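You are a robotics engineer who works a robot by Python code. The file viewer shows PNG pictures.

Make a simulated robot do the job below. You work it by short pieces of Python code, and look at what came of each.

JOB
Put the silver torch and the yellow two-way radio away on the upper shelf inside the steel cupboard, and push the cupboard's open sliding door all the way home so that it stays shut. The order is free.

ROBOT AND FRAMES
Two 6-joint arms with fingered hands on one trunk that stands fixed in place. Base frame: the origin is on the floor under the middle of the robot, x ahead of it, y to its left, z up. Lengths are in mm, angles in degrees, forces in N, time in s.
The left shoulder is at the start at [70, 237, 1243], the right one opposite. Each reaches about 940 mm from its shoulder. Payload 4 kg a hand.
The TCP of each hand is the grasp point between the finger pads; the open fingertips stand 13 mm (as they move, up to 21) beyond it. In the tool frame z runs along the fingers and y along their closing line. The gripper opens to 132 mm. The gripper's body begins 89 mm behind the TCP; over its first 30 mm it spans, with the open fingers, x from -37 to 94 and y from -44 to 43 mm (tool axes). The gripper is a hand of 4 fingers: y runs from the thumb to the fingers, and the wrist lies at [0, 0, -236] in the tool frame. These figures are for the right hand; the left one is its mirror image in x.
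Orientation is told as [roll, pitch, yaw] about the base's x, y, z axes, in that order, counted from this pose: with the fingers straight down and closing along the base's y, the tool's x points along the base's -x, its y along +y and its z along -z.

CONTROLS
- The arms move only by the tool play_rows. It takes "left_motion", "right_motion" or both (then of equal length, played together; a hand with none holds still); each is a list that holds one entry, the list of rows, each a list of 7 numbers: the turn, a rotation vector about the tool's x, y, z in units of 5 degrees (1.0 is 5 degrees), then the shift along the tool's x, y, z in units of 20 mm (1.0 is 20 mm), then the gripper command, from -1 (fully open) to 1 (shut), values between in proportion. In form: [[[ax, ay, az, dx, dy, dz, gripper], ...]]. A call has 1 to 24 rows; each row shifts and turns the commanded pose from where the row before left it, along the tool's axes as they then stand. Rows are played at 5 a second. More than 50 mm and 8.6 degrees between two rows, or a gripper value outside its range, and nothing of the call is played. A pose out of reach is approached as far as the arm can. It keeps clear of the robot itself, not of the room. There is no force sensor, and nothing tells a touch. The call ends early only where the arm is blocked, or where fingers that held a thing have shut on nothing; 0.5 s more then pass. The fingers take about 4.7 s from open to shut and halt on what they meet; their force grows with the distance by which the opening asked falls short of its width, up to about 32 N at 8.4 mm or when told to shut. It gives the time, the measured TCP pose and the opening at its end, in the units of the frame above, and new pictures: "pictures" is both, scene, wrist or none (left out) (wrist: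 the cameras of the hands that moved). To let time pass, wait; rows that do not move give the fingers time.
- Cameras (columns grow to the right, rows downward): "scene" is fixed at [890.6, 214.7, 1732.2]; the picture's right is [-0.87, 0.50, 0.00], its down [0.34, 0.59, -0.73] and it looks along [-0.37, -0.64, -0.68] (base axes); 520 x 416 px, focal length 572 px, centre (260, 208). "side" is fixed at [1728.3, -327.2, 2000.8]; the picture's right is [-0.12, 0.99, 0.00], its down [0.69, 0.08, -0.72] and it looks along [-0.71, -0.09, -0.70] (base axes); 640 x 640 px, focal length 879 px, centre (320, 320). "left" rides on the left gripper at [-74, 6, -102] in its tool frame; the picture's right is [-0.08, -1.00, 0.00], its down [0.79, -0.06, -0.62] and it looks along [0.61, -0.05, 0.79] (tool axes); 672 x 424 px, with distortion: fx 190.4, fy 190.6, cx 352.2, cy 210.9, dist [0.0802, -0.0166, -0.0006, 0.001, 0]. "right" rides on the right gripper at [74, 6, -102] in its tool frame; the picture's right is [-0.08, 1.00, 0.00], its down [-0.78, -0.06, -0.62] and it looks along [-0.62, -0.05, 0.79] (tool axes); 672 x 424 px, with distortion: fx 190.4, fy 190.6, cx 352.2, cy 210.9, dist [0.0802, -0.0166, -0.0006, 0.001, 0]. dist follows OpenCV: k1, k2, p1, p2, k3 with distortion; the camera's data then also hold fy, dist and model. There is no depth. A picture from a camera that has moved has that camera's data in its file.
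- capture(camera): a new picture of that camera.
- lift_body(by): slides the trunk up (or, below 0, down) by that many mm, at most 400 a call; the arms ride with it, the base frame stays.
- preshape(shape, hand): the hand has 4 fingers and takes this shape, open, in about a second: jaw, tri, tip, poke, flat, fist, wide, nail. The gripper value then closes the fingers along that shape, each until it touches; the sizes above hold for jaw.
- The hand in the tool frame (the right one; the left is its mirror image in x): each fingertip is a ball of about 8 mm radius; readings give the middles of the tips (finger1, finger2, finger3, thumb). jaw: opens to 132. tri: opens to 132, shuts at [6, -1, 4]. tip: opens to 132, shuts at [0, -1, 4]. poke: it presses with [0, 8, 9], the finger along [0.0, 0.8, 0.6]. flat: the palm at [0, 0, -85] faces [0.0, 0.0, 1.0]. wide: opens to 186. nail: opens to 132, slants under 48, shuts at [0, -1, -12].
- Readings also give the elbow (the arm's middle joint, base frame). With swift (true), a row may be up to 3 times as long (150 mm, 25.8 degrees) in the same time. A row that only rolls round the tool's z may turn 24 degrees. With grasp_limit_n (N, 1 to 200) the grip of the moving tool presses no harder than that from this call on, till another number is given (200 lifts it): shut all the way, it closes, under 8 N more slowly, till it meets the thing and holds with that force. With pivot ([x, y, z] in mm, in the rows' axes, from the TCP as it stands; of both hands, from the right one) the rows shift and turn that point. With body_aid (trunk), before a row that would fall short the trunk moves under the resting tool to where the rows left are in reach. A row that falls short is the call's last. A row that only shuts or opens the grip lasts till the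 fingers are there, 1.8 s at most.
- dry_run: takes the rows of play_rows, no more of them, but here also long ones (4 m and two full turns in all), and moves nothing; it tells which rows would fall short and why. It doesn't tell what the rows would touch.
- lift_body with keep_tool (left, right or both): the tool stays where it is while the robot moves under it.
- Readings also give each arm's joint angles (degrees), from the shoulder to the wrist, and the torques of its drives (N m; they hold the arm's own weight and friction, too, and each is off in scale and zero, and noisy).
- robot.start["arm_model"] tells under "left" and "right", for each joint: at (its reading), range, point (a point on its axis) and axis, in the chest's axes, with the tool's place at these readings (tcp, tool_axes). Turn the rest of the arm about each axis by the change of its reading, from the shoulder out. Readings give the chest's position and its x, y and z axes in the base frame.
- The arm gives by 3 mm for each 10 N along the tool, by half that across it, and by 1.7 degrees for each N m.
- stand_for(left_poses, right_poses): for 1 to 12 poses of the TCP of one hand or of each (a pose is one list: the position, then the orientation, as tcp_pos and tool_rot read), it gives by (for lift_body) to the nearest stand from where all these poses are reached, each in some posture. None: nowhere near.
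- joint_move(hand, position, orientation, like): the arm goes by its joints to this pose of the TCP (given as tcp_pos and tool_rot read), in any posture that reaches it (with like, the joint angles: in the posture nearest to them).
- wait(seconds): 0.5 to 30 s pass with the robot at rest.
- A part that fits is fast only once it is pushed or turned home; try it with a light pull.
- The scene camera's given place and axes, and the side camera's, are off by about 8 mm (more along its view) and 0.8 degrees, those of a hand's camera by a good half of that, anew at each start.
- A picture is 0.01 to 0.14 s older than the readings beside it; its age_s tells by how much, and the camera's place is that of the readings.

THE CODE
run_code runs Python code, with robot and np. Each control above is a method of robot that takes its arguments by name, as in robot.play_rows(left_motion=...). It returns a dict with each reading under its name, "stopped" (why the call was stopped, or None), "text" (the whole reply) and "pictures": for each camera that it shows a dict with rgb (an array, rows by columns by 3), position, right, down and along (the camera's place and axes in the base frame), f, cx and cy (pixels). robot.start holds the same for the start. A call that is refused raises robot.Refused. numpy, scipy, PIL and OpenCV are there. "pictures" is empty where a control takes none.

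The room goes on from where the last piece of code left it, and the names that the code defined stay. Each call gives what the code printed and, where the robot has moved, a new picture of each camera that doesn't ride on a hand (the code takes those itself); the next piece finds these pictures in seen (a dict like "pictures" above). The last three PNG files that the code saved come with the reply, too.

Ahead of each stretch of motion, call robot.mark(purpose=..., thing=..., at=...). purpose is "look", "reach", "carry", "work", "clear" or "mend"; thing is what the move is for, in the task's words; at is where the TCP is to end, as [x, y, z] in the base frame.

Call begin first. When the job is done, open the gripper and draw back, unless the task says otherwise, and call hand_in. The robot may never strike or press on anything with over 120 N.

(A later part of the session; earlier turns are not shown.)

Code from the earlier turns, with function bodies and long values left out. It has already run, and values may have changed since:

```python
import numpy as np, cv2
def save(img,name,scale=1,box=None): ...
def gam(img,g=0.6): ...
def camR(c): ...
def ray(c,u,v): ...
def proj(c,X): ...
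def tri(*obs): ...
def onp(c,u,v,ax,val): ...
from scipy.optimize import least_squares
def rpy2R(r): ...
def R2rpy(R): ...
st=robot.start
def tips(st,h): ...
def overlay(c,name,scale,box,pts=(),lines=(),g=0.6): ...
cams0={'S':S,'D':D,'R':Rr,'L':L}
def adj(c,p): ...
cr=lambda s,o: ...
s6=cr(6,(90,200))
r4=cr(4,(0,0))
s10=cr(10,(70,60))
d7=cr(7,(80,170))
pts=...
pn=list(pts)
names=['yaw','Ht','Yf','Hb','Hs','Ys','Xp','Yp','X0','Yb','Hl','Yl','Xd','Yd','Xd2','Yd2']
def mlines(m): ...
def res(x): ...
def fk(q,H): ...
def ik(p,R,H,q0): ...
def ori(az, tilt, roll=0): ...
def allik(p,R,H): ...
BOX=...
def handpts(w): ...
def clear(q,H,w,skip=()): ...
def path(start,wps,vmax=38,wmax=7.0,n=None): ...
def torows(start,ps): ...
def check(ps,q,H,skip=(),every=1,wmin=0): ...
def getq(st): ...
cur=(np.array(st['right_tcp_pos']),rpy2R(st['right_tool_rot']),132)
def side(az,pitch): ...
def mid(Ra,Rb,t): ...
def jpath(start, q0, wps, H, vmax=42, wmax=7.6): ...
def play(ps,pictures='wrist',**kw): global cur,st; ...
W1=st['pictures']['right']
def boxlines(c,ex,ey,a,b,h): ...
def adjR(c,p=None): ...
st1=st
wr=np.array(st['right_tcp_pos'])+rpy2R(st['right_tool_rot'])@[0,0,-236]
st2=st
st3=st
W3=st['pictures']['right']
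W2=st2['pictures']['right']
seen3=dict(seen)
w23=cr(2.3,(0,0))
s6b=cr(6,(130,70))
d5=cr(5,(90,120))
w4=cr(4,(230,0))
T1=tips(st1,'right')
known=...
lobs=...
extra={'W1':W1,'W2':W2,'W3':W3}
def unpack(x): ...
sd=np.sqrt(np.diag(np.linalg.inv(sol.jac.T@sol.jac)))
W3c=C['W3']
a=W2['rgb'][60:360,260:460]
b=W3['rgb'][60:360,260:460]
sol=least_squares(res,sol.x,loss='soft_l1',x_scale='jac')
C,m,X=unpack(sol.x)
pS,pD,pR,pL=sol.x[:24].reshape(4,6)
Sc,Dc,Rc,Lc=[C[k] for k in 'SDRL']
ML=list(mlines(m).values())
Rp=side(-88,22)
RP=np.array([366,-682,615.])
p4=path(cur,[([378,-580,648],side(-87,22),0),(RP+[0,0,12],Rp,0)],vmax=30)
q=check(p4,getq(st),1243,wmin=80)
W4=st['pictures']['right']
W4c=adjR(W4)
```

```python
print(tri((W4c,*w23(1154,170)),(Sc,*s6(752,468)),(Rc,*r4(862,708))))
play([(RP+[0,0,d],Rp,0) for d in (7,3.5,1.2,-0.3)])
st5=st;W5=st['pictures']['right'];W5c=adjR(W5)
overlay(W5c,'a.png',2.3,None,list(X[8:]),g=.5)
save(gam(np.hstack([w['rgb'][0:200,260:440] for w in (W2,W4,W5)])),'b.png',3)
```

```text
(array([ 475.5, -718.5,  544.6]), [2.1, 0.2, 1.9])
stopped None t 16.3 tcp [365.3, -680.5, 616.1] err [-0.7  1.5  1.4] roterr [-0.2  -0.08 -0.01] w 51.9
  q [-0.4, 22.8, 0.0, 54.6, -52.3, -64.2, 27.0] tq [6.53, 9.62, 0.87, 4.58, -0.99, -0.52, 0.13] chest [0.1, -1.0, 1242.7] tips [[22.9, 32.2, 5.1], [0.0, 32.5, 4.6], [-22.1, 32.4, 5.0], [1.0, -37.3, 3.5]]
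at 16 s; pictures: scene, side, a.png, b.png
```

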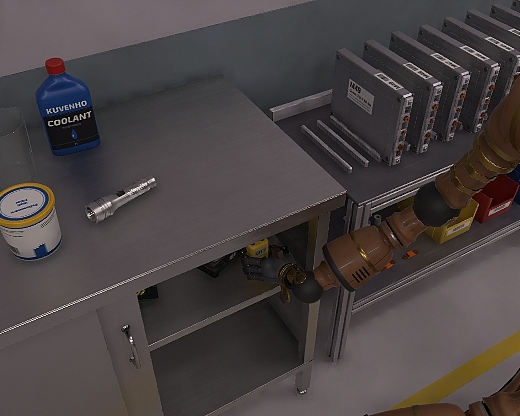

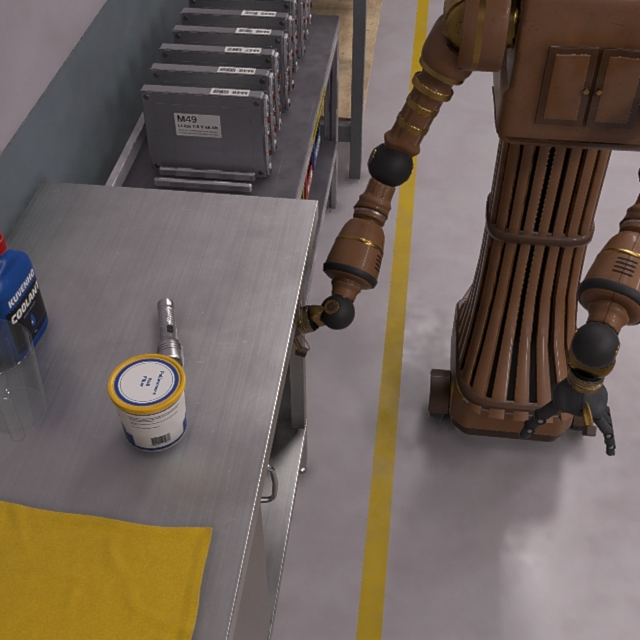

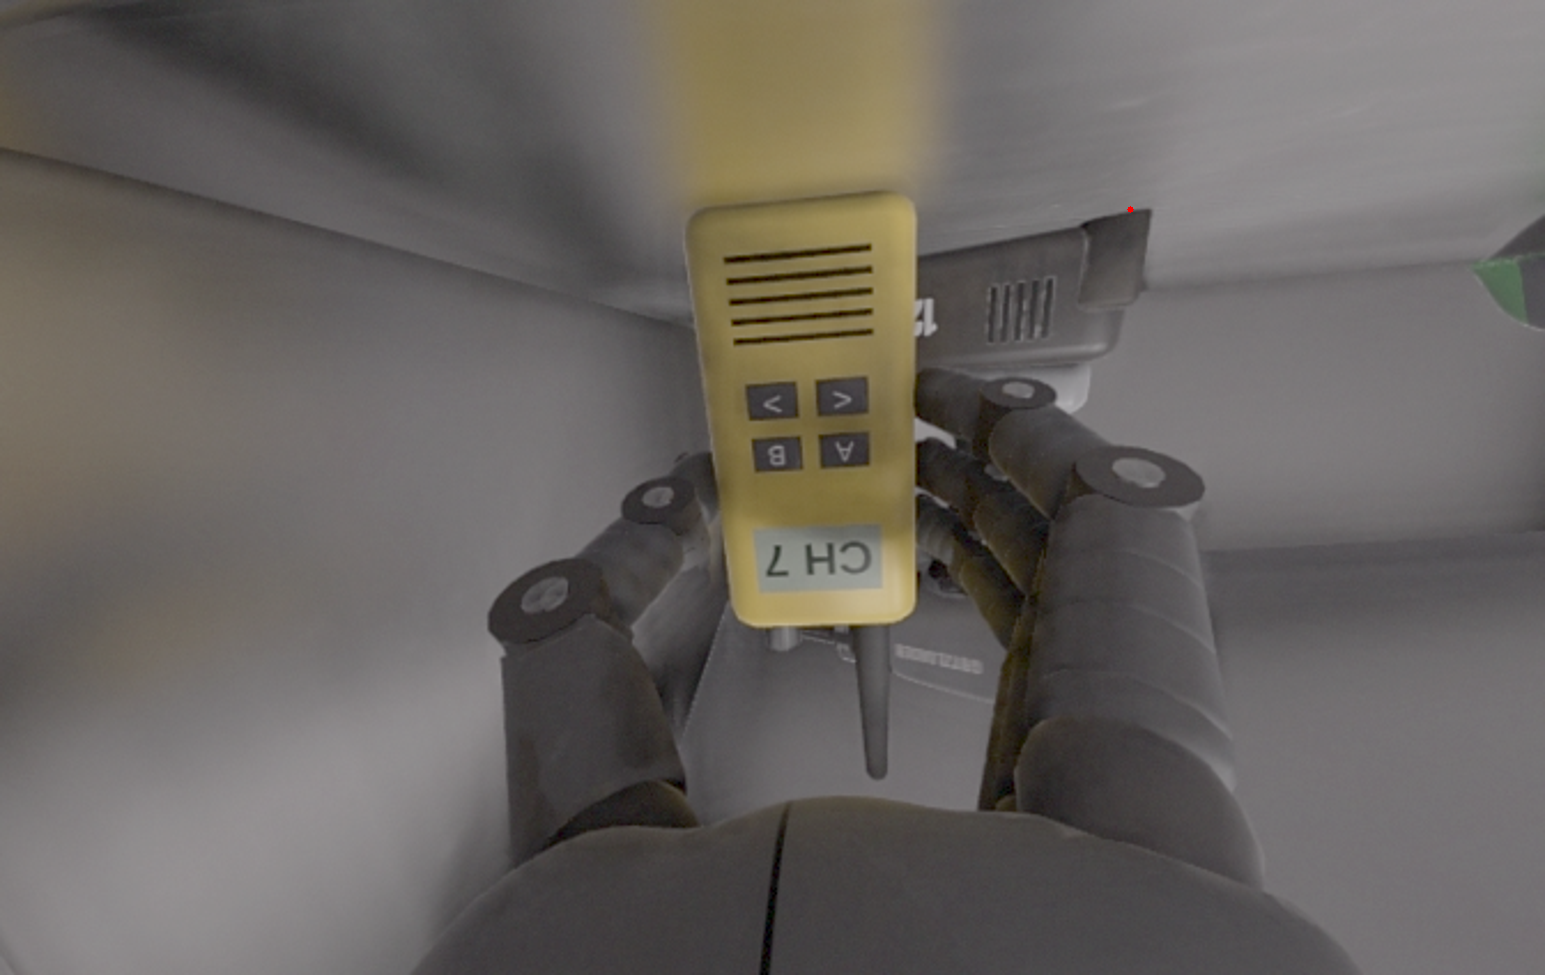

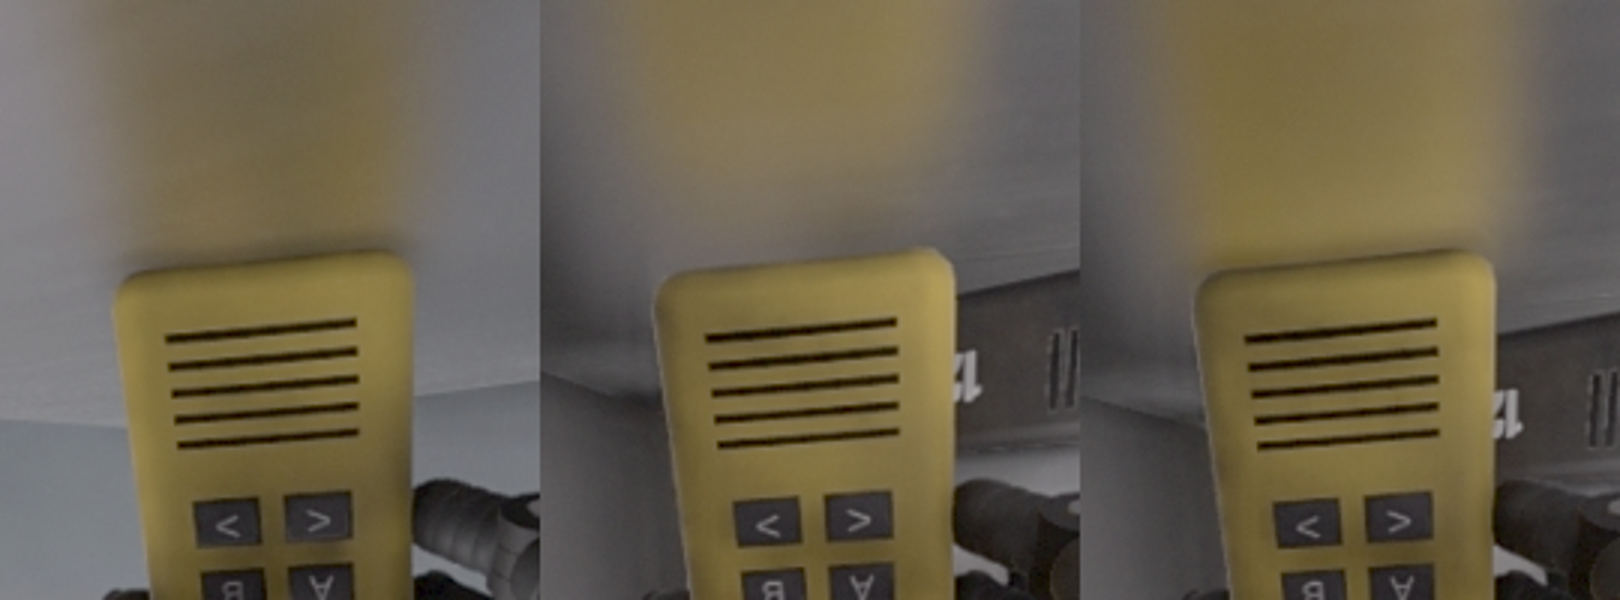

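```python
OUT=np.array([470,-465,700.])
robot.mark(purpose='clear',thing='yellow two-way radio',at=OUT.tolist())
p0=cur[0].copy()
play([(p0,Rp,88)])
st6=st
overlay(adjR(st['pictures']['right']),'b.png',1.5,None,g=.5)
assert st['right_grip_width']>78
p5=path(cur,[(p0+[-1,70,10],Rp,88),([400,-520,650],side(-84,22),80),(OUT,side(-78,25),70)],vmax=32)
q=check(p5,getq(st),1243)
play(p5)
st7=st;W7=st['pictures']['right'];W7c=adjR(W7)
overlay(W7c,'a.png',2.3,None,list(X[8:]),ML,g=.5)
```

```text
stopped None t 17.8 tcp [366.4, -681.0, 614.8] err [0.4 1.  0.1] roterr [-0.2  -0.08 -0.01] w 87.2
  q [-0.2, 22.7, 0.0, 54.1, -52.5, -64.0, 27.2] tq [6.73, 11.1, 1.01, 4.64, -1.09, -0.54, 0.08] chest [0.0, -0.8, 1242.6] tips [[22.6, 53.0, 4.1], [-0.2, 51.7, 5.3], [-23.7, 51.0, 5.1], [-0.2, -53.8, 4.2]]
0 [ 365. -666.  616.] [ -1.  22.  57. -53. -66.  26.]  [(28, 'hand', 'drill'), (37, 'hand', 'post'), (41, 'hand', 'shelf')]
1 [ 365. -638.  620.] [ -3.  19.  61. -54. -69.  25.]  [(36, 'hand', 'post'), (45, 'hand', 'shelf'), (53, 'hand', 'side')]
2 [ 365. -608.  625.] [ -5.  17.  66. -55. -72.  23.]  [(32, 'hand', 'post'), (50, 'hand', 'shelf'), (54, 'hand', 'side')]
3 [ 371. -578.  632.] [ -6.  14.  69. -58. -74.  21.]  [(36, 'hand', 'post'), (61, 'hand', 'side'), (63, 'hand', 'shelf')]
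4 [ 383. -548.  639.] [ -6.  11.  72. -61. -75.  19.]  [(50, 'hand', 'post'), (80, 'hand', 'side'), (87, 'hand', 'shelf')]
5 [ 398. -523.  649.] [ -5.   8.  74. -63. -75.  17.]  [(67, 'hand', 'post'), (105, 'hand', 'side'), (112, 'hand', 'shelf')]
6 [ 414. -502.  660.] [ -5.   6.  77. -64. -75.  14.]  [(90, 'hand', 'post'), (130, 'hand', 'side'), (136, 'hand', 'shelf')]
7 [ 435. -484.  675.] [ -4.   4.  79. -65. -75.  10.]  [(117, 'hand', 'post'), (144, 'hand', 'top'), (147, 'hand', 'rail')]
8 [ 457. -471.  691.] [ -2.   3.  81. -64. -75.   6.]  [(140, 'hand', 'rail'), (141, 'hand', 'top'), (143, 'hand', 'post')]
9 [ 470. -465.  700.] [ -1.   2.  82. -64. -75.   3.]  [(135, 'hand', 'rail'), (135, 'hand', 'top'), (159, 'hand', 'post')]
stopped None t 20.3 tcp [472.0, -465.3, 700.9] err [ 2.  -0.3  0.9] roterr [-0.   0.   0.1] w 69.5
  q [-1.4, 2.5, 0.0, 82.7, -63.6, -75.2, 2.7] tq [7.41, 2.24, 1.0, 6.68, -1.29, 0.02, 0.06] chest [-0.1, -0.9, 1242.6] tips [[23.2, 42.0, 5.5], [0.0, 42.9, 4.9], [-22.9, 43.1, 5.0], [0.5, -43.8, 5.1]]
at 20 s; pictures: scene, side, b.png, a.png
```

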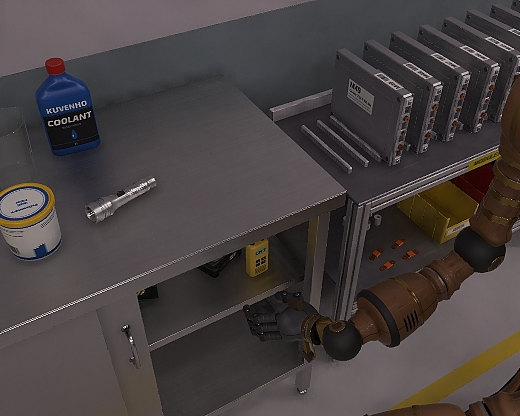

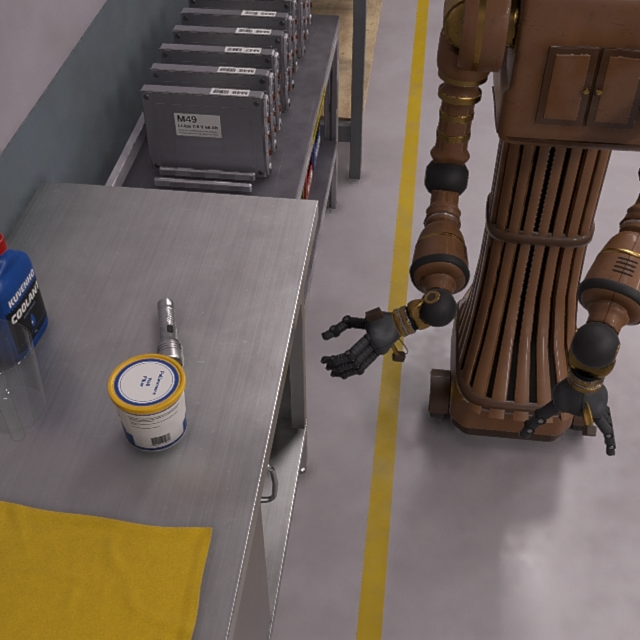

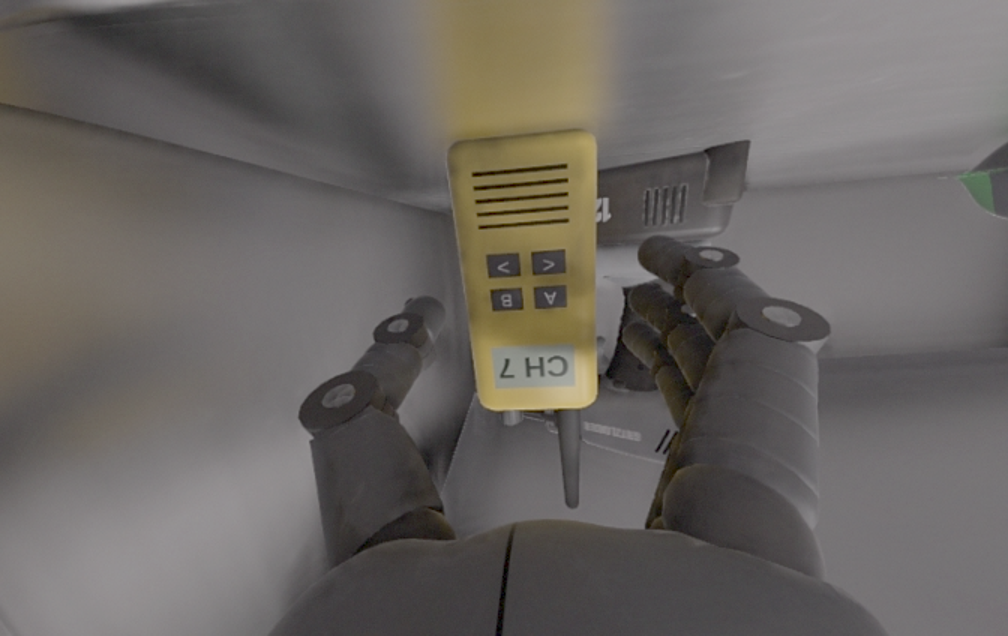

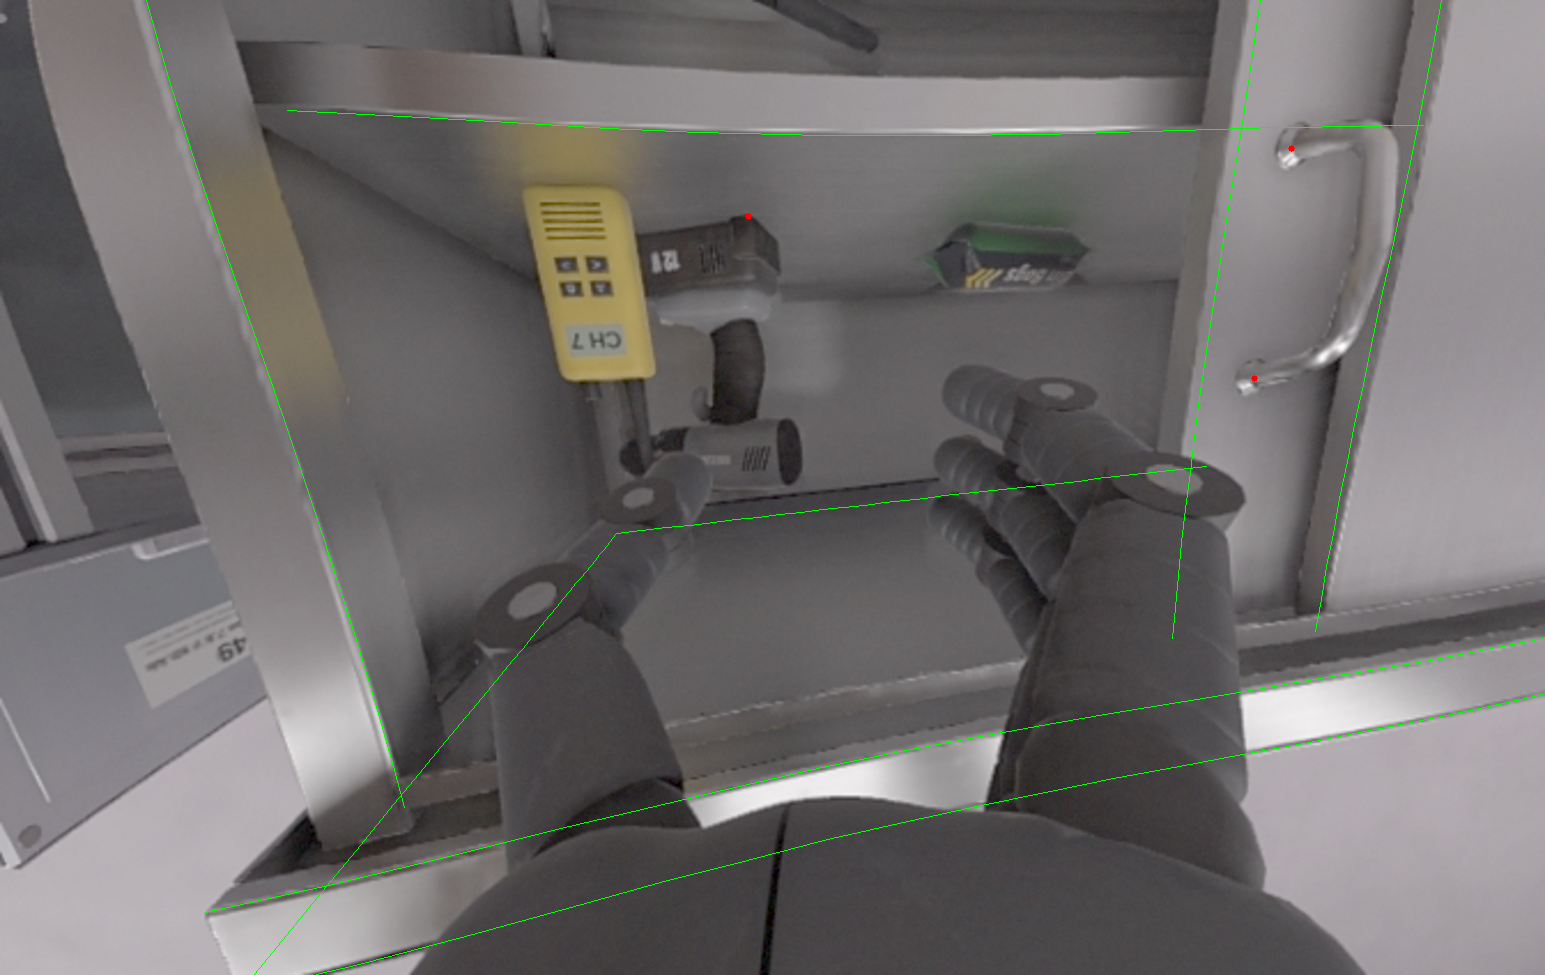

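```python
W6c=adjR(st6['pictures']['right']); W3c=adjR(W3); w15=cr(1.5,(0,0))
print('drill logo end',tri((W7c,*w23(730,460)),(W6c,*w15(640,437))))
print('drill rear',onp(W7c,*w23(802,452),1,-775),onp(W7c,*w23(778,452),1,-730),onp(W7c,*w23(787,419),1,-752),onp(W7c,*w23(790,485),1,-752))
print('drill base',onp(W7c,*w23(752,217),2,542.5),onp(W7c,*w23(779,243),2,542.5))
print('bag corner',tri((W7c,*w23(964,243)),(W3c,*w23(1122,229)),(Sc,*s6(411,586))))
print('bag far corner',tri((W7c,*w23(921,259)),(W3c,*w23(1066,248)),(W6c,*w15(945,178))))
print('bag right corner',tri((W7c,*w23(1089,248)),(W3c,*w23(1275,222))))
print('ht',tri((W7c,*w23(1250,378)),(Sc,*s6(203,772)),(W3c,*w23(1519,394))),'hb',tri((W7c,*w23(1292,146)),(Sc,*s6(250,958))))
for uv in [(1378,140),(1379,200),(1372,260),(1352,320),(1330,352)]: print(onp(W7c,*w23(*uv),0,764.5))
print('bar dia',onp(W7c,*w23(1360,220),0,764.5),onp(W7c,*w23(1395,222),0,764.5))
print('door edge',onp(W7c,*w23(1232,100),0,722),onp(W7c,*w23(1204,100),0,722),'door2',onp(W7c,*w23(1425,100),0,810),onp(W7c,*w23(1398,100),0,810))
print('post',onp(W7c,*w23(270,150),0,275.5),onp(W7c,*w23(192,150),0,275.5))
print('rail',onp(W7c,*w23(850,693),1,-600),onp(W7c,*w23(850,720),1,-550))
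BOX['drill']=([365,-850,542],[522,-718,760]); BOX['green']=([622,-850,542],[830,-708,595]); BOX['radio']=([335,-702,542],[395,-667,732]); BOX['handle']=([757,-577,560],[772,-528,698])
best=[]
for t in (20,28,35):
  for r in (12,20):
    b=[]
    for az,xy in [(-45,(575,-672)),(-60,(565,-700)),(-75,(568,-715)),(-90,(574,-720)),(-105,(585,-715)),(-120,(590,-700))]:
      for H in (900,960,1020,1080):
        q,e=ik(np.array([*xy,566+10]),ori(az,t,r),H,np.array([15,45,70,20,-80,130.]))
        if e<1: b.append((clear(q,H,50,skip=('shelf','drill','green'))[0],az,H,q.round(0).tolist()))
    print(t,r); [print('   ',x) for x in sorted(b,reverse=True)[:5]]
    for H in(1243,1160): print('   pick',H,[ (np.round(v,0)) for v in ik(np.array([672,-726,921.]),ori(16,t,r),H,np.array([44,49,42,53,-64,31.]))])
```

```text
drill logo end (array([ 439. , -738.3,  732. ]), [0.4, 0.4])
drill rear [ 511.1 -775.   736.3] [ 482.3 -730.   727.8] [ 495.6 -752.   700.3] [ 493.4 -752.   764.3]
drill base [ 477.3 -722.1  542.5] [ 505.2 -784.1  542.5]
bag corner (array([ 643.8, -708.2,  570.2]), [3.3, 2.0, 5.0])
bag far corner (array([ 638.3, -767.7,  565.8]), [2.5, 2.7, 1.8])
bag right corner (array([ 784.1, -736.8,  569.6]), [0.4, 0.4])
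ht (array([ 764. , -575.9,  689.6]), [1.1, 0.2, 1.0]) hb (array([ 764.8, -577.2,  566.5]), [0.3, 0.3])
[ 764.5 -540.9  580.6]
[ 764.5 -536.   607.8]
[ 764.5 -534.   634.8]
[ 764.5 -536.8  662.2]
[ 764.5 -542.8  677.3]
bar dia [ 764.5 -541.6  614.6] [ 764.5 -528.7  619.8]
door edge [ 722.  -575.9  545.4] [ 722.  -591.2  537.1] door2 [ 810.  -554.5  556.9] [ 810.  -565.2  551.4]
post [ 275.5 -584.5  568.6] [ 275.5 -551.6  583. ]
rail [ 506.1 -600.   883.3] [ 493.6 -550.   860.6]
20 12
    ((6, 'fore', 'rail'), -60, 900, [38.0, 44.0, 64.0, 13.0, -99.0, 124.0])
    ((4, 'fore', 'rail'), -75, 900, [47.0, 40.0, 51.0, 4.0, -99.0, 133.0])
    ((2, 'fore', 'rail'), -45, 960, [29.0, 42.0, 68.0, 17.0, -90.0, 116.0])
    ((2, 'fore', 'post'), -45, 900, [33.0, 45.0, 73.0, 18.0, -98.0, 115.0])
    ((-1, 'fore', 'rail'), -60, 960, [35.0, 41.0, 59.0, 12.0, -92.0, 125.0])
   pick 1243 [array([ 66.,  42.,  19.,  26., -70.,  30.]), np.float64(0.0)]
   pick 1160 [array([ 68.,  44.,  29.,  25., -81.,  34.]), np.float64(0.0)]
20 20
    ((14, 'fore', 'rail'), -45, 900, [35.0, 40.0, 70.0, 6.0, -100.0, 111.0])
    ((14, 'fore', 'rail'), -60, 900, [42.0, 39.0, 59.0, 1.0, -101.0, 120.0])
    ((12, 'fore', 'rail'), -45, 960, [32.0, 38.0, 65.0, 5.0, -93.0, 113.0])
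    ((5, 'fore', 'rail'), -75, 900, [54.0, 36.0, 40.0, -8.0, -99.0, 129.0])
    ((4, 'fore', 'rail'), -60, 960, [40.0, 37.0, 53.0, 0.0, -94.0, 122.0])
   pick 1243 [array([ 51.,  44.,  41.,  29., -71.,  39.]), np.float64(0.0)]
   pick 1160 [array([ 56.,  45.,  46.,  27., -81.,  39.]), np.float64(0.0)]
28 12
    ((19, 'fore', 'rail'), -75, 900, [40.0, 40.0, 60.0, 1.0, -97.0, 136.0])
    ((11, 'fore', 'rail'), -90, 900, [52.0, 36.0, 44.0, -8.0, -97.0, 146.0])
    ((9, 'fore', 'post'), -60, 960, [28.0, 42.0, 68.0, 9.0, -88.0, 130.0])
    ((8, 'fore', 'rail'), -75, 960, [38.0, 38.0, 55.0, 0.0, -90.0, 139.0])
    ((4, 'fore', 'rail'), -45, 1020, [21.0, 40.0, 69.0, 12.0, -77.0, 121.0])
   pick 1243 [array([ 54.,  46.,  32.,  42., -70.,  31.]), np.float64(0.0)]
   pick 1160 [array([ 59.,  48.,  39.,  39., -79.,  35.]), np.float64(0.0)]
28 20
    ((27, 'fore', 'rail'), -60, 900, [35.0, 40.0, 68.0, 0.0, -98.0, 123.0])
    ((24, 'fore', 'rail'), -75, 900, [46.0, 36.0, 52.0, -9.0, -98.0, 131.0])
    ((24, 'fore', 'post'), -45, 960, [25.0, 39.0, 74.0, 5.0, -88.0, 117.0])
    ((20, 'fore', 'rail'), -60, 960, [33.0, 38.0, 63.0, -1.0, -91.0, 125.0])
    ((18, 'fore', 'rail'), -45, 1020, [24.0, 36.0, 67.0, 2.0, -80.0, 118.0])
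   pick 1243 [array([ 44.,  47.,  47.,  41., -66.,  37.]), np.float64(0.0)]
   pick 1160 [array([ 49.,  49.,  52.,  39., -76.,  39.]), np.float64(0.0)]
35 12
    ((28, 'fore', 'rail'), -90, 900, [47.0, 35.0, 50.0, -13.0, -96.0, 148.0])
    ((27, 'fore', 'post'), -75, 900, [35.0, 40.0, 67.0, -2.0, -95.0, 139.0])
    ((24, 'fore', 'rail'), -75, 960, [33.0, 38.0, 61.0, -4.0, -88.0, 142.0])
    ((16, 'fore', 'rail'), -60, 1020, [22.0, 38.0, 66.0, 2.0, -76.0, 135.0])
    ((14, 'fore', 'rail'), -90, 960, [46.0, 33.0, 43.0, -14.0, -88.0, 152.0])
   pick 1243 [array([ 48.,  49.,  37.,  53., -66.,  29.]), np.float64(0.0)]
   pick 1160 [array([ 52.,  51.,  44.,  51., -75.,  35.]), np.float64(0.0)]
35 20
    ((41, 'fore', 'rail'), -75, 900, [40.0, 36.0, 60.0, -12.0, -97.0, 133.0])
    ((31, 'fore', 'post'), -60, 960, [27.0, 38.0, 69.0, -4.0, -87.0, 128.0])
    ((30, 'fore', 'post'), -45, 1020, [19.0, 36.0, 72.0, -1.0, -75.0, 122.0])
    ((29, 'fore', 'rail'), -75, 960, [39.0, 34.0, 53.0, -13.0, -89.0, 137.0])
    ((27, 'fore', 'rail'), -90, 900, [55.0, 32.0, 37.0, -22.0, -95.0, 144.0])
   pick 1243 [array([ 38.,  50.,  49.,  52., -61.,  34.]), np.float64(0.0)]
   pick 1160 [array([ 43.,  53.,  55.,  50., -70.,  38.]), np.float64(0.0)]
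at 20 s; pictures: none, as the robot has not moved
```

```python
def handpts(w):
    s=[(0,12,-112,36),(0,-12,-112,36),(0,0,-160,32),(0,0,-200,38),(0,0,-236,39),(82,6,-112,19),(55,0,-135,14),(-45,0,-110,16)]
    for x,sg in[(23,1),(0,1),(-23,1),(0,-1)]:
        yt=w/2+8+(sg<0)*1.5; yk=38+w*0.25
        ch=np.array([[30,-85],[yk,-38],[yt,4.5]])
        for t in np.linspace(0,2,9):
            y,z=[np.interp(t,[0,1,2],ch[:,k]) for k in(0,1)]; s.append((x,sg*y,z,np.interp(t,[0,1,2],[11,12,8])))
    return np.array(s,float)
def clear(q,H,w,skip=()):
    p,R,J=fk(q,H); h=handpts(w)
    parts={'hand':np.c_[p+h[:,:3]@R.T,h[:,3]]}
    t=np.linspace(0,1,21)[:,None]
    parts['upper']=np.c_[J[1]+(J[3]-J[1])*t,65-18*t]
    parts['fore']=np.c_[J[3]+(J[5]-J[3])*t,np.interp(t,[0,.15,.35,.5,.7,.8,.88,1],[48,36,42,56,62,48,32,39])]
    out=[]
    for pn_,s in parts.items():
        for b,(l,u) in BOX.items():
            if b in skip: continue
            d=np.linalg.norm(np.maximum(0,np.maximum(np.array(l)-s[:,:3],s[:,:3]-np.array(u))),axis=1)-s[:,3]
            out.append((round(float(d.min())),pn_,b))
    return sorted(out)
Ht=897.8
th=onp(Sc,*s10(205,1545),2,Ht+21); tt=tri((Sc,*s10(838,1205)),(Dc,*d7(598,935)),(Rc,*r4(255,1668)))[0]; tn=tri((Sc,*s10(385,1452)),(Dc,*d7(626,1258)))[0]
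print(th,tt,tn,np.degrees(np.arctan2(*(th-tt)[1::-1])))
TC=np.array([673.5,-727.5,916.]); Rt=ori(16,33,14)
upr=np.array([-np.sin(np.radians(16))*np.sin(np.radians(14)),np.cos(np.radians(16))*np.sin(np.radians(14)),np.cos(np.radians(14))])
tpre=TC+upr*45-Rt[:,2]*25
p6=path(cur,[([525,-455,850],mid(cur[1],Rt,.25),64),([585,-505,965],mid(cur[1],Rt,.55),56),(tpre,Rt,48)],vmax=36,wmax=6.8)
q=check(p6,getq(st),1243)
rr=np.array(torows(cur,p6));print(len(rr),np.linalg.norm(rr[:,3:6],axis=1)*20,np.linalg.norm(rr[:,:3],axis=1)*5)
print('carry')
Rq=ori(-70,33,19)
p7=path((TC+[0,0,6],Rt,30),[(TC+upr*55,Rt,30),([615,-570,985],ori(-20,33,17),30),([560,-400,965],ori(-55,33,19),30)])
q=check(p7,q,1243)
for dz in (100,200,300): print(dz,clear(q,1243-dz,30)[:3])
p8=path(([560,-400,645],ori(-55,33,19),30),[([545,-520,590],ori(-66,33,19),30),([560,-715,574],Rq,30)])
q=check(p8,q,923,skip=('shelf',))
```

```text
[ 750.3 -706.5  918.8] [ 593.9 -749.6  914.6] [ 709.3 -714.5  918.1] 15.406899350128453
0 [ 476. -462.  718.] [ -1.   3.  86. -61. -77.   1.]  [(118, 'hand', 'top'), (120, 'hand', 'rail'), (164, 'hand', 'post')]
1 [ 487. -458.  751.] [  1.   3.  92. -56. -82.  -1.]  [(89, 'hand', 'top'), (96, 'hand', 'rail'), (176, 'hand', 'post')]
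2 [ 499. -456.  784.] [  3.   4.  97. -51. -87.  -3.]  [(61, 'hand', 'top'), (76, 'hand', 'rail'), (189, 'hand', 'post')]
3 [ 511. -455.  816.] [  6.   6. 101. -45. -92.  -3.]  [(41, 'hand', 'top'), (67, 'hand', 'rail'), (188, 'fore', 'top')]
4 [ 522. -455.  844.] [  9.   8. 103. -40. -98.  -1.]  [(35, 'hand', 'top'), (65, 'hand', 'rail'), (184, 'fore', 'top')]
5 [ 534. -457.  871.] [  13.   11.  105.  -34. -103.    1.]  [(30, 'hand', 'top'), (68, 'hand', 'rail'), (172, 'fore', 'top')]
6 [ 546. -463.  899.] [  17.   15.  106.  -26. -107.    5.]  [(30, 'hand', 'top'), (77, 'hand', 'rail'), (147, 'fore', 'top')]
7 [ 558. -473.  926.] [  21.   19.  106.  -18. -111.   11.]  [(44, 'hand', 'top'), (88, 'hand', 'rail'), (121, 'fore', 'top')]
8 [ 569. -485.  948.] [  24.   24.  105.   -9. -113.   17.]  [(46, 'hand', 'top'), (92, 'hand', 'rail'), (101, 'fore', 'top')]
9 [ 580. -498.  962.] [  27.   29.  103.   -0. -113.   24.]  [(47, 'hand', 'top'), (87, 'fore', 'top'), (88, 'upper', 'top')]
10 [ 590. -512.  967.] [  28.   33.  100.    8. -110.   31.]  [(45, 'hand', 'top'), (80, 'fore', 'top'), (81, 'upper', 'top')]
11 [ 600. -530.  970.] [  28.   37.   98.   16. -106.   37.]  [(44, 'hand', 'top'), (79, 'fore', 'top'), (80, 'upper', 'top')]
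12 [ 610. -551.  973.] [  29.   41.   94.   24. -101.   41.]  [(46, 'hand', 'top'), (85, 'fore', 'top'), (86, 'hand', 'rail')]
13 [ 619. -575.  975.] [ 29.  45.  89.  31. -96.  45.]  [(50, 'hand', 'top'), (69, 'hand', 'torch'), (88, 'hand', 'rail')]
14 [ 628. -603.  977.] [ 30.  49.  84.  37. -90.  47.]  [(46, 'hand', 'torch'), (53, 'hand', 'top'), (91, 'hand', 'rail')]
15 [ 637. -633.  979.] [ 32.  51.  77.  43. -84.  48.]  [(29, 'hand', 'torch'), (56, 'hand', 'top'), (94, 'hand', 'rail')]
16 [ 645. -666.  980.] [ 34.  53.  69.  48. -79.  46.]  [(26, 'hand', 'torch'), (59, 'hand', 'top'), (103, 'hand', 'rail')]
17 [ 652. -698.  980.] [ 39.  53.  60.  51. -75.  43.]  [(20, 'hand', 'torch'), (61, 'hand', 'top'), (115, 'hand', 'tub')]
18 [ 656. -716.  980.] [ 42.  53.  54.  53. -73.  40.]  [(17, 'hand', 'torch'), (62, 'hand', 'top'), (112, 'hand', 'tub')]
19 [19.66 34.09 35.81 33.42 30.76 29.58 31.2  30.57 27.47 22.34 18.14 20.34 23.36 26.28 29.04 31.6  33.94 32.36 18.65] [3.1  5.59 6.21 6.2  6.18 6.29 6.61 6.73 6.67 6.46 6.2  6.28 6.39 6.48 6.55 6.62 6.7  6.1  3.43]
carry
0 [ 673. -724.  944.] [ 47.  49.  43.  50. -69.  34.]  [(-9, 'hand', 'torch'), (28, 'hand', 'top'), (98, 'hand', 'tub')]
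1 [ 670. -714.  970.] [ 45.  50.  49.  50. -72.  38.]  [(9, 'hand', 'torch'), (54, 'hand', 'top'), (101, 'hand', 'tub')]
2 [ 663. -696.  975.] [ 39.  52.  59.  50. -73.  47.]  [(14, 'hand', 'torch'), (59, 'hand', 'top'), (108, 'hand', 'tub')]
3 [ 654. -671.  980.] [ 32.  53.  71.  47. -74.  62.]  [(19, 'hand', 'torch'), (64, 'hand', 'top'), (112, 'hand', 'rail')]
4 [ 642. -641.  983.] [ 27.  53.  82.  40. -77.  79.]  [(26, 'hand', 'torch'), (66, 'hand', 'top'), (106, 'hand', 'rail')]
5 [ 629. -609.  984.] [ 25.  50.  91.  30. -84.  93.]  [(51, 'hand', 'torch'), (68, 'hand', 'top'), (104, 'fore', 'top')]
6 [ 618. -577.  985.] [ 25.  45.  97.  21. -93. 101.]  [(68, 'hand', 'top'), (83, 'hand', 'torch'), (84, 'fore', 'top')]
7 [ 607. -547.  985.] [  25.   39.  101.   12. -100.  106.]  [(68, 'hand', 'top'), (73, 'fore', 'top'), (74, 'upper', 'top')]
8 [ 596. -516.  982.] [  26.   31.  104.    1. -107.  109.]  [(68, 'hand', 'top'), (80, 'fore', 'top'), (81, 'upper', 'top')]
9 [ 586. -483.  979.] [  27.   23.  105.  -10. -112.  110.]  [(69, 'hand', 'top'), (107, 'fore', 'top'), (108, 'upper', 'top')]
10 [ 575. -449.  974.] [  27.   15.  106.  -23. -115.  111.] ERR 4 [(83, 'hand', 'top'), (131, 'hand', 'rail'), (150, 'fore', 'top')]
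11 [ 565. -418.  968.] [  27.    7.  106.  -36. -115.  113.] ERR 10 [(103, 'hand', 'top'), (150, 'hand', 'rail'), (197, 'fore', 'top')]
12 [ 560. -400.  965.] [  27.    2.  105.  -42. -115.  114.] ERR 12 [(114, 'hand', 'top'), (161, 'hand', 'rail'), (223, 'fore', 'top')]
100 [(84, 'hand', 'top'), (114, 'hand', 'rail'), (211, 'hand', 'door')]
200 [(101, 'hand', 'top'), (125, 'hand', 'rail'), (208, 'fore', 'top')]
300 [(136, 'hand', 'top'), (159, 'hand', 'rail'), (210, 'hand', 'door')]
0 [ 557. -416.  635.] [  26.    5.  104.  -39. -115.  117.] ERR 13 [(136, 'hand', 'top'), (153, 'hand', 'rail'), (201, 'hand', 'door')]
1 [ 551. -446.  617.] [  25.   10.  102.  -33. -115.  123.] ERR 12 [(123, 'hand', 'top'), (133, 'hand', 'rail'), (178, 'hand', 'door')]
2 [ 547. -480.  601.] [  24.   16.   98.  -26. -115.  128.] ERR 9 [(116, 'hand', 'top'), (117, 'hand', 'rail'), (153, 'hand', 'door')]
3 [ 545. -515.  591.] [  25.   22.   95.  -20. -115.  132.] ERR 2 [(105, 'hand', 'rail'), (114, 'hand', 'top'), (129, 'fore', 'top')]
4 [ 545. -550.  586.] [  25.   26.   91.  -15. -113.  134.]  [(100, 'fore', 'top'), (100, 'hand', 'top'), (101, 'hand', 'rail')]
5 [ 546. -586.  581.] [  26.   30.   87.  -11. -110.  135.]  [(76, 'fore', 'top'), (76, 'hand', 'top'), (84, 'fore', 'post')]
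6 [ 548. -623.  578.] [  27.   33.   81.   -8. -106.  136.]  [(59, 'fore', 'top'), (59, 'hand', 'top'), (61, 'fore', 'rail')]
7 [ 552. -661.  575.] [  30.   36.   75.   -6. -102.  135.]  [(28, 'hand', 'drill'), (43, 'fore', 'rail'), (43, 'hand', 'rail')]
8 [ 557. -696.  574.] [ 33.  38.  68.  -5. -97. 133.]  [(4, 'hand', 'drill'), (36, 'fore', 'rail'), (37, 'hand', 'green')]
9 [ 560. -715.  574.] [ 35.  38.  63.  -6. -94. 132.]  [(-3, 'hand', 'drill'), (22, 'hand', 'green'), (31, 'fore', 'rail')]
at 20 s; pictures: none, as the robot has not moved
```

```python
Rt=ori(15.7,33,14)
p6=path(cur,[([530,-450,850],mid(cur[1],Rt,.22),64),([592,-505,965],mid(cur[1],Rt,.53),56),(tpre,Rt,50)],vmax=36,wmax=6.8)
q=check(p6,getq(st),1243,every=2)
d=robot.dry_run(right_motion=[torows(cur,p6)])['text'];print(d)
assert 'every row is in reach' in d
robot.mark(purpose='reach',thing='silver torch',at=TC.tolist())
play(p6)
st8=st;W8=st['pictures']['right'];W8c=adjR(W8)
overlay(W8c,'a.png',2.3,None,list(tips(st,'right'))+[th,tt,tn,TC,X[2]],[(th,tt)],g=.7)
```

```text
0 [ 477. -461.  719.] [ -1.   2.  86. -62. -77.   1.]  [(118, 'hand', 'top'), (121, 'hand', 'rail'), (165, 'hand', 'post')]
2 [ 503. -452.  786.] [  4.   3.  96. -53. -86.  -4.]  [(64, 'hand', 'top'), (81, 'hand', 'rail'), (194, 'hand', 'post')]
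4 [ 528. -450.  846.] [ 10.   6. 102. -43. -96.  -4.]  [(42, 'hand', 'top'), (71, 'hand', 'rail'), (182, 'hand', 'door')]
6 [ 553. -460.  902.] [  18.   12.  104.  -30. -106.    2.]  [(35, 'hand', 'top'), (83, 'hand', 'rail'), (159, 'fore', 'top')]
8 [ 577. -484.  949.] [  26.   22.  103.  -12. -112.   14.]  [(47, 'hand', 'top'), (93, 'hand', 'rail'), (111, 'fore', 'top')]
10 [ 598. -514.  967.] [  29.   31.   99.    5. -110.   28.]  [(44, 'hand', 'top'), (86, 'fore', 'top'), (87, 'upper', 'top')]
12 [ 616. -554.  973.] [  30.   40.   92.   21. -102.   39.]  [(46, 'hand', 'top'), (86, 'hand', 'rail'), (87, 'fore', 'top')]
14 [ 633. -606.  977.] [ 32.  47.  83.  35. -91.  46.]  [(45, 'hand', 'torch'), (53, 'hand', 'top'), (91, 'hand', 'rail')]
16 [ 647. -667.  980.] [ 35.  52.  68.  47. -80.  46.]  [(26, 'hand', 'torch'), (58, 'hand', 'top'), (103, 'hand', 'rail')]
18 [ 656. -716.  980.] [ 42.  53.  54.  53. -73.  41.]  [(17, 'hand', 'torch'), (62, 'hand', 'top'), (112, 'hand', 'tub')]
every row is in reach
right fingertips at the last pose, as now bent (base frame): [[688.0, -747.0, 999.0], [670.0, -756.0, 987.0], [652.0, -765.0, 975.0], [647.0, -675.0, 967.0]]
stopped None t 24.5 tcp [657.7, -714.3, 981.2] err [1.69 1.61 1.19] roterr [ 0.08 -0.07  0.2 ] w 50.6
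  q [41.9, 53.0, 0.0, 53.9, 53.0, -73.6, 40.6] tq [14.26, 15.43, 1.07, 5.81, 0.0, 0.7, 0.05] chest [-0.1, -0.8, 1242.6] tips [[23.2, 34.1, 4.9], [-0.7, 34.2, 7.2], [-23.2, 33.8, 5.6], [0.0, -35.6, 3.8]]
at 25 s; pictures: scene, side, a.png
```

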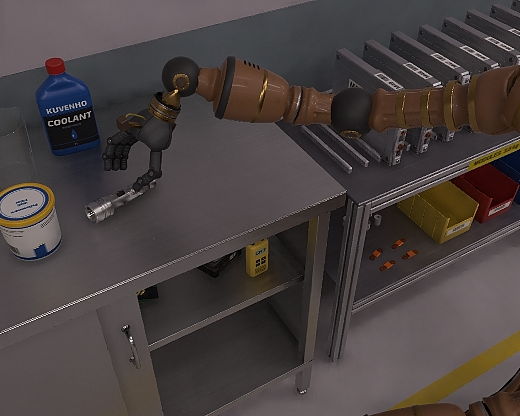

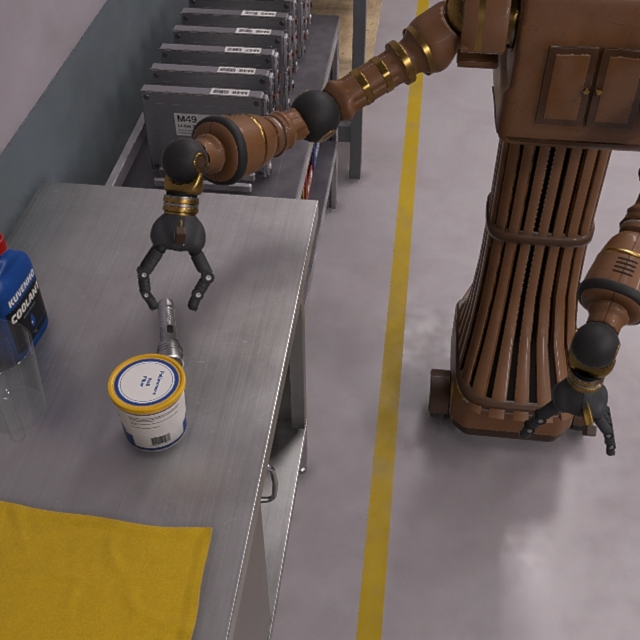

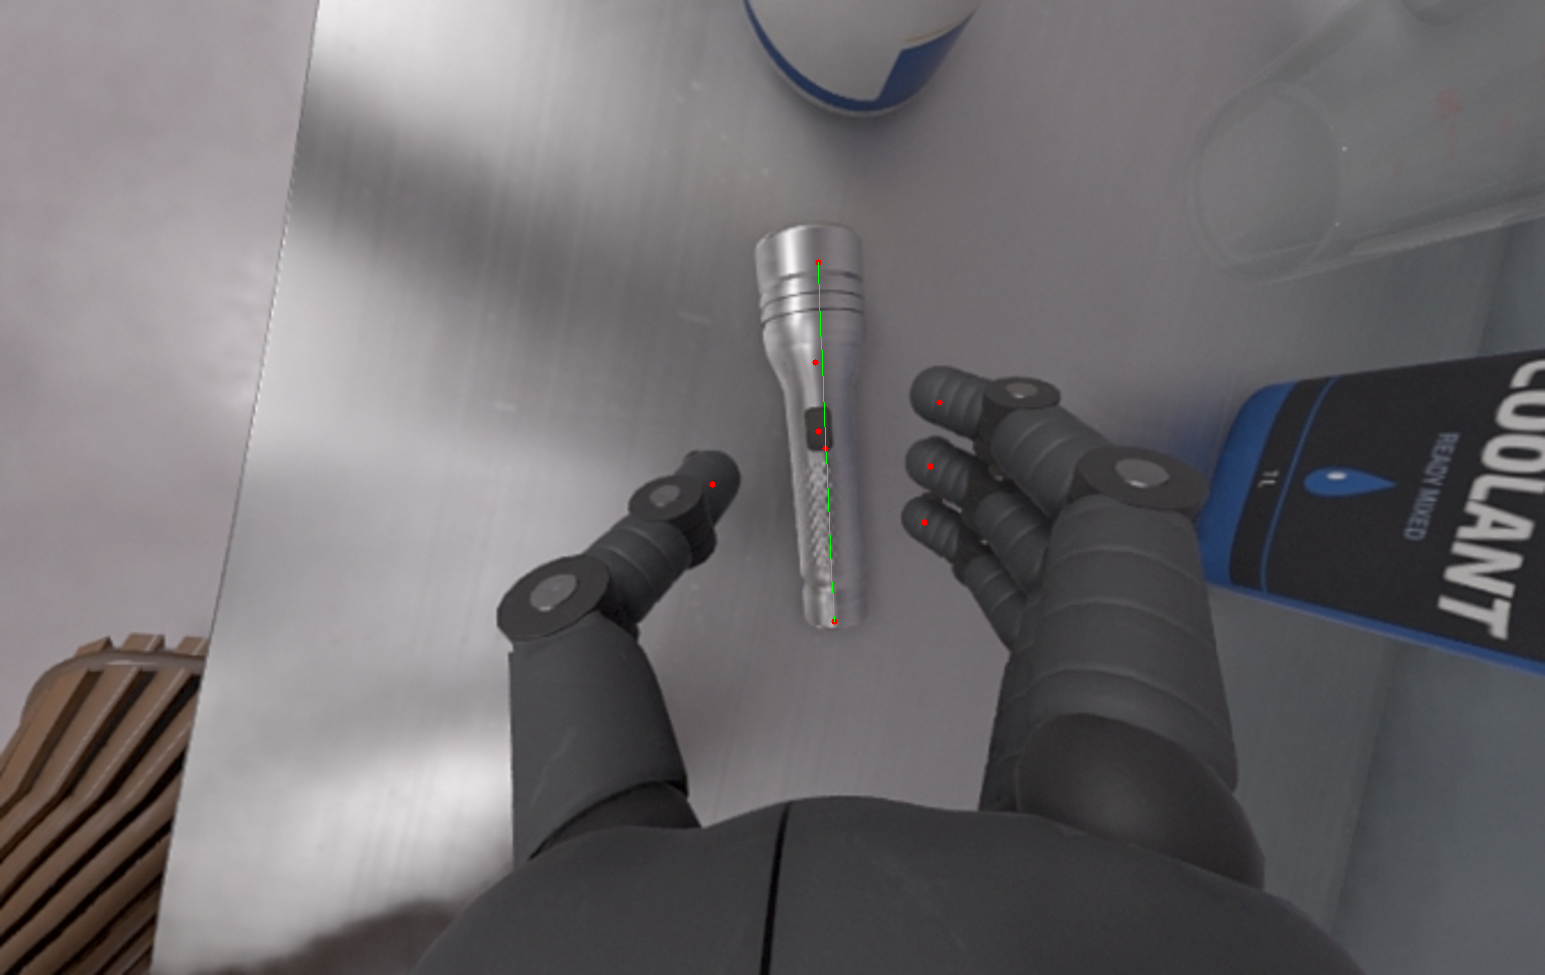

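```python
th=tri((W8c,*w23(809,262)),(Sc,*s10(205,1545)));tt2=tri((W8c,*w23(832,618)),(Sc,*s10(838,1205)),(Dc,*d7(598,935)),(Rc,*r4(255,1668)))
print(th,tt2); th=th[0];tt=tt2[0]
az=np.degrees(np.arctan2(*(th-tt)[1::-1]));print(az,np.linalg.norm(th-tt))
print(onp(W8c,*w23(825,450),2,916.5),onp(W8c,*w23(791,450),2,916.5),onp(W8c,*w23(859,450),2,916.5),onp(W8c,*w23(756,262),2,920),onp(W8c,*w23(862,262),2,920))
print('button',tri((W8c,*w23(818,429)),(Sc,*s10(505,1325)),(Dc,*d7(631,1108))))
ax=(th-tt)/np.linalg.norm(th-tt)
Gt=tt+ax*84
Rt=ori(az,33,14)
TC=Gt+upr*2.3-Rt@[0,-1.3,4.5]
print(Gt,TC)
for w in(46,28): print((TC+np.array([[23,w/2+8,5],[0,w/2+8,5],[-23,w/2+8,5],[0,-w/2-10,4]])@Rt.T)[:,2]-8-Ht)
overlay(W8c,'a.png',7,(300,80,410,290),[th,tt,Gt],[(th,tt)],g=1)
overlay(adj(seen['side'],pD),'b.png',7,(120,200,240,380),list(tips(st,'right'))+[th,tt,Gt],g=.7)
```

```text
(array([ 749.7, -703. ,  920.8]), [1.3, 1.3]) (array([ 594.4, -749.2,  914.5]), [1.4, 1.4, 1.3, 0.6])
16.567148499665652 162.1487588604983
[ 672.5 -727.4  916.5] [ 669.2 -711.9  916.5] [ 676.  -743.3  916.5] [ 742.1 -680.8  920. ] [ 755.6 -725.2  920. ]
button (array([ 678.5, -717.9,  938.3]), [0.4, 1.0, 0.7])
[ 674.85 -725.27  917.76] [ 672.45 -725.76  923.97]
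[33.76 21.6   9.45  6.93]
[31.58 19.43  7.27  9.11]
at 25 s; pictures: a.png, b.png
```

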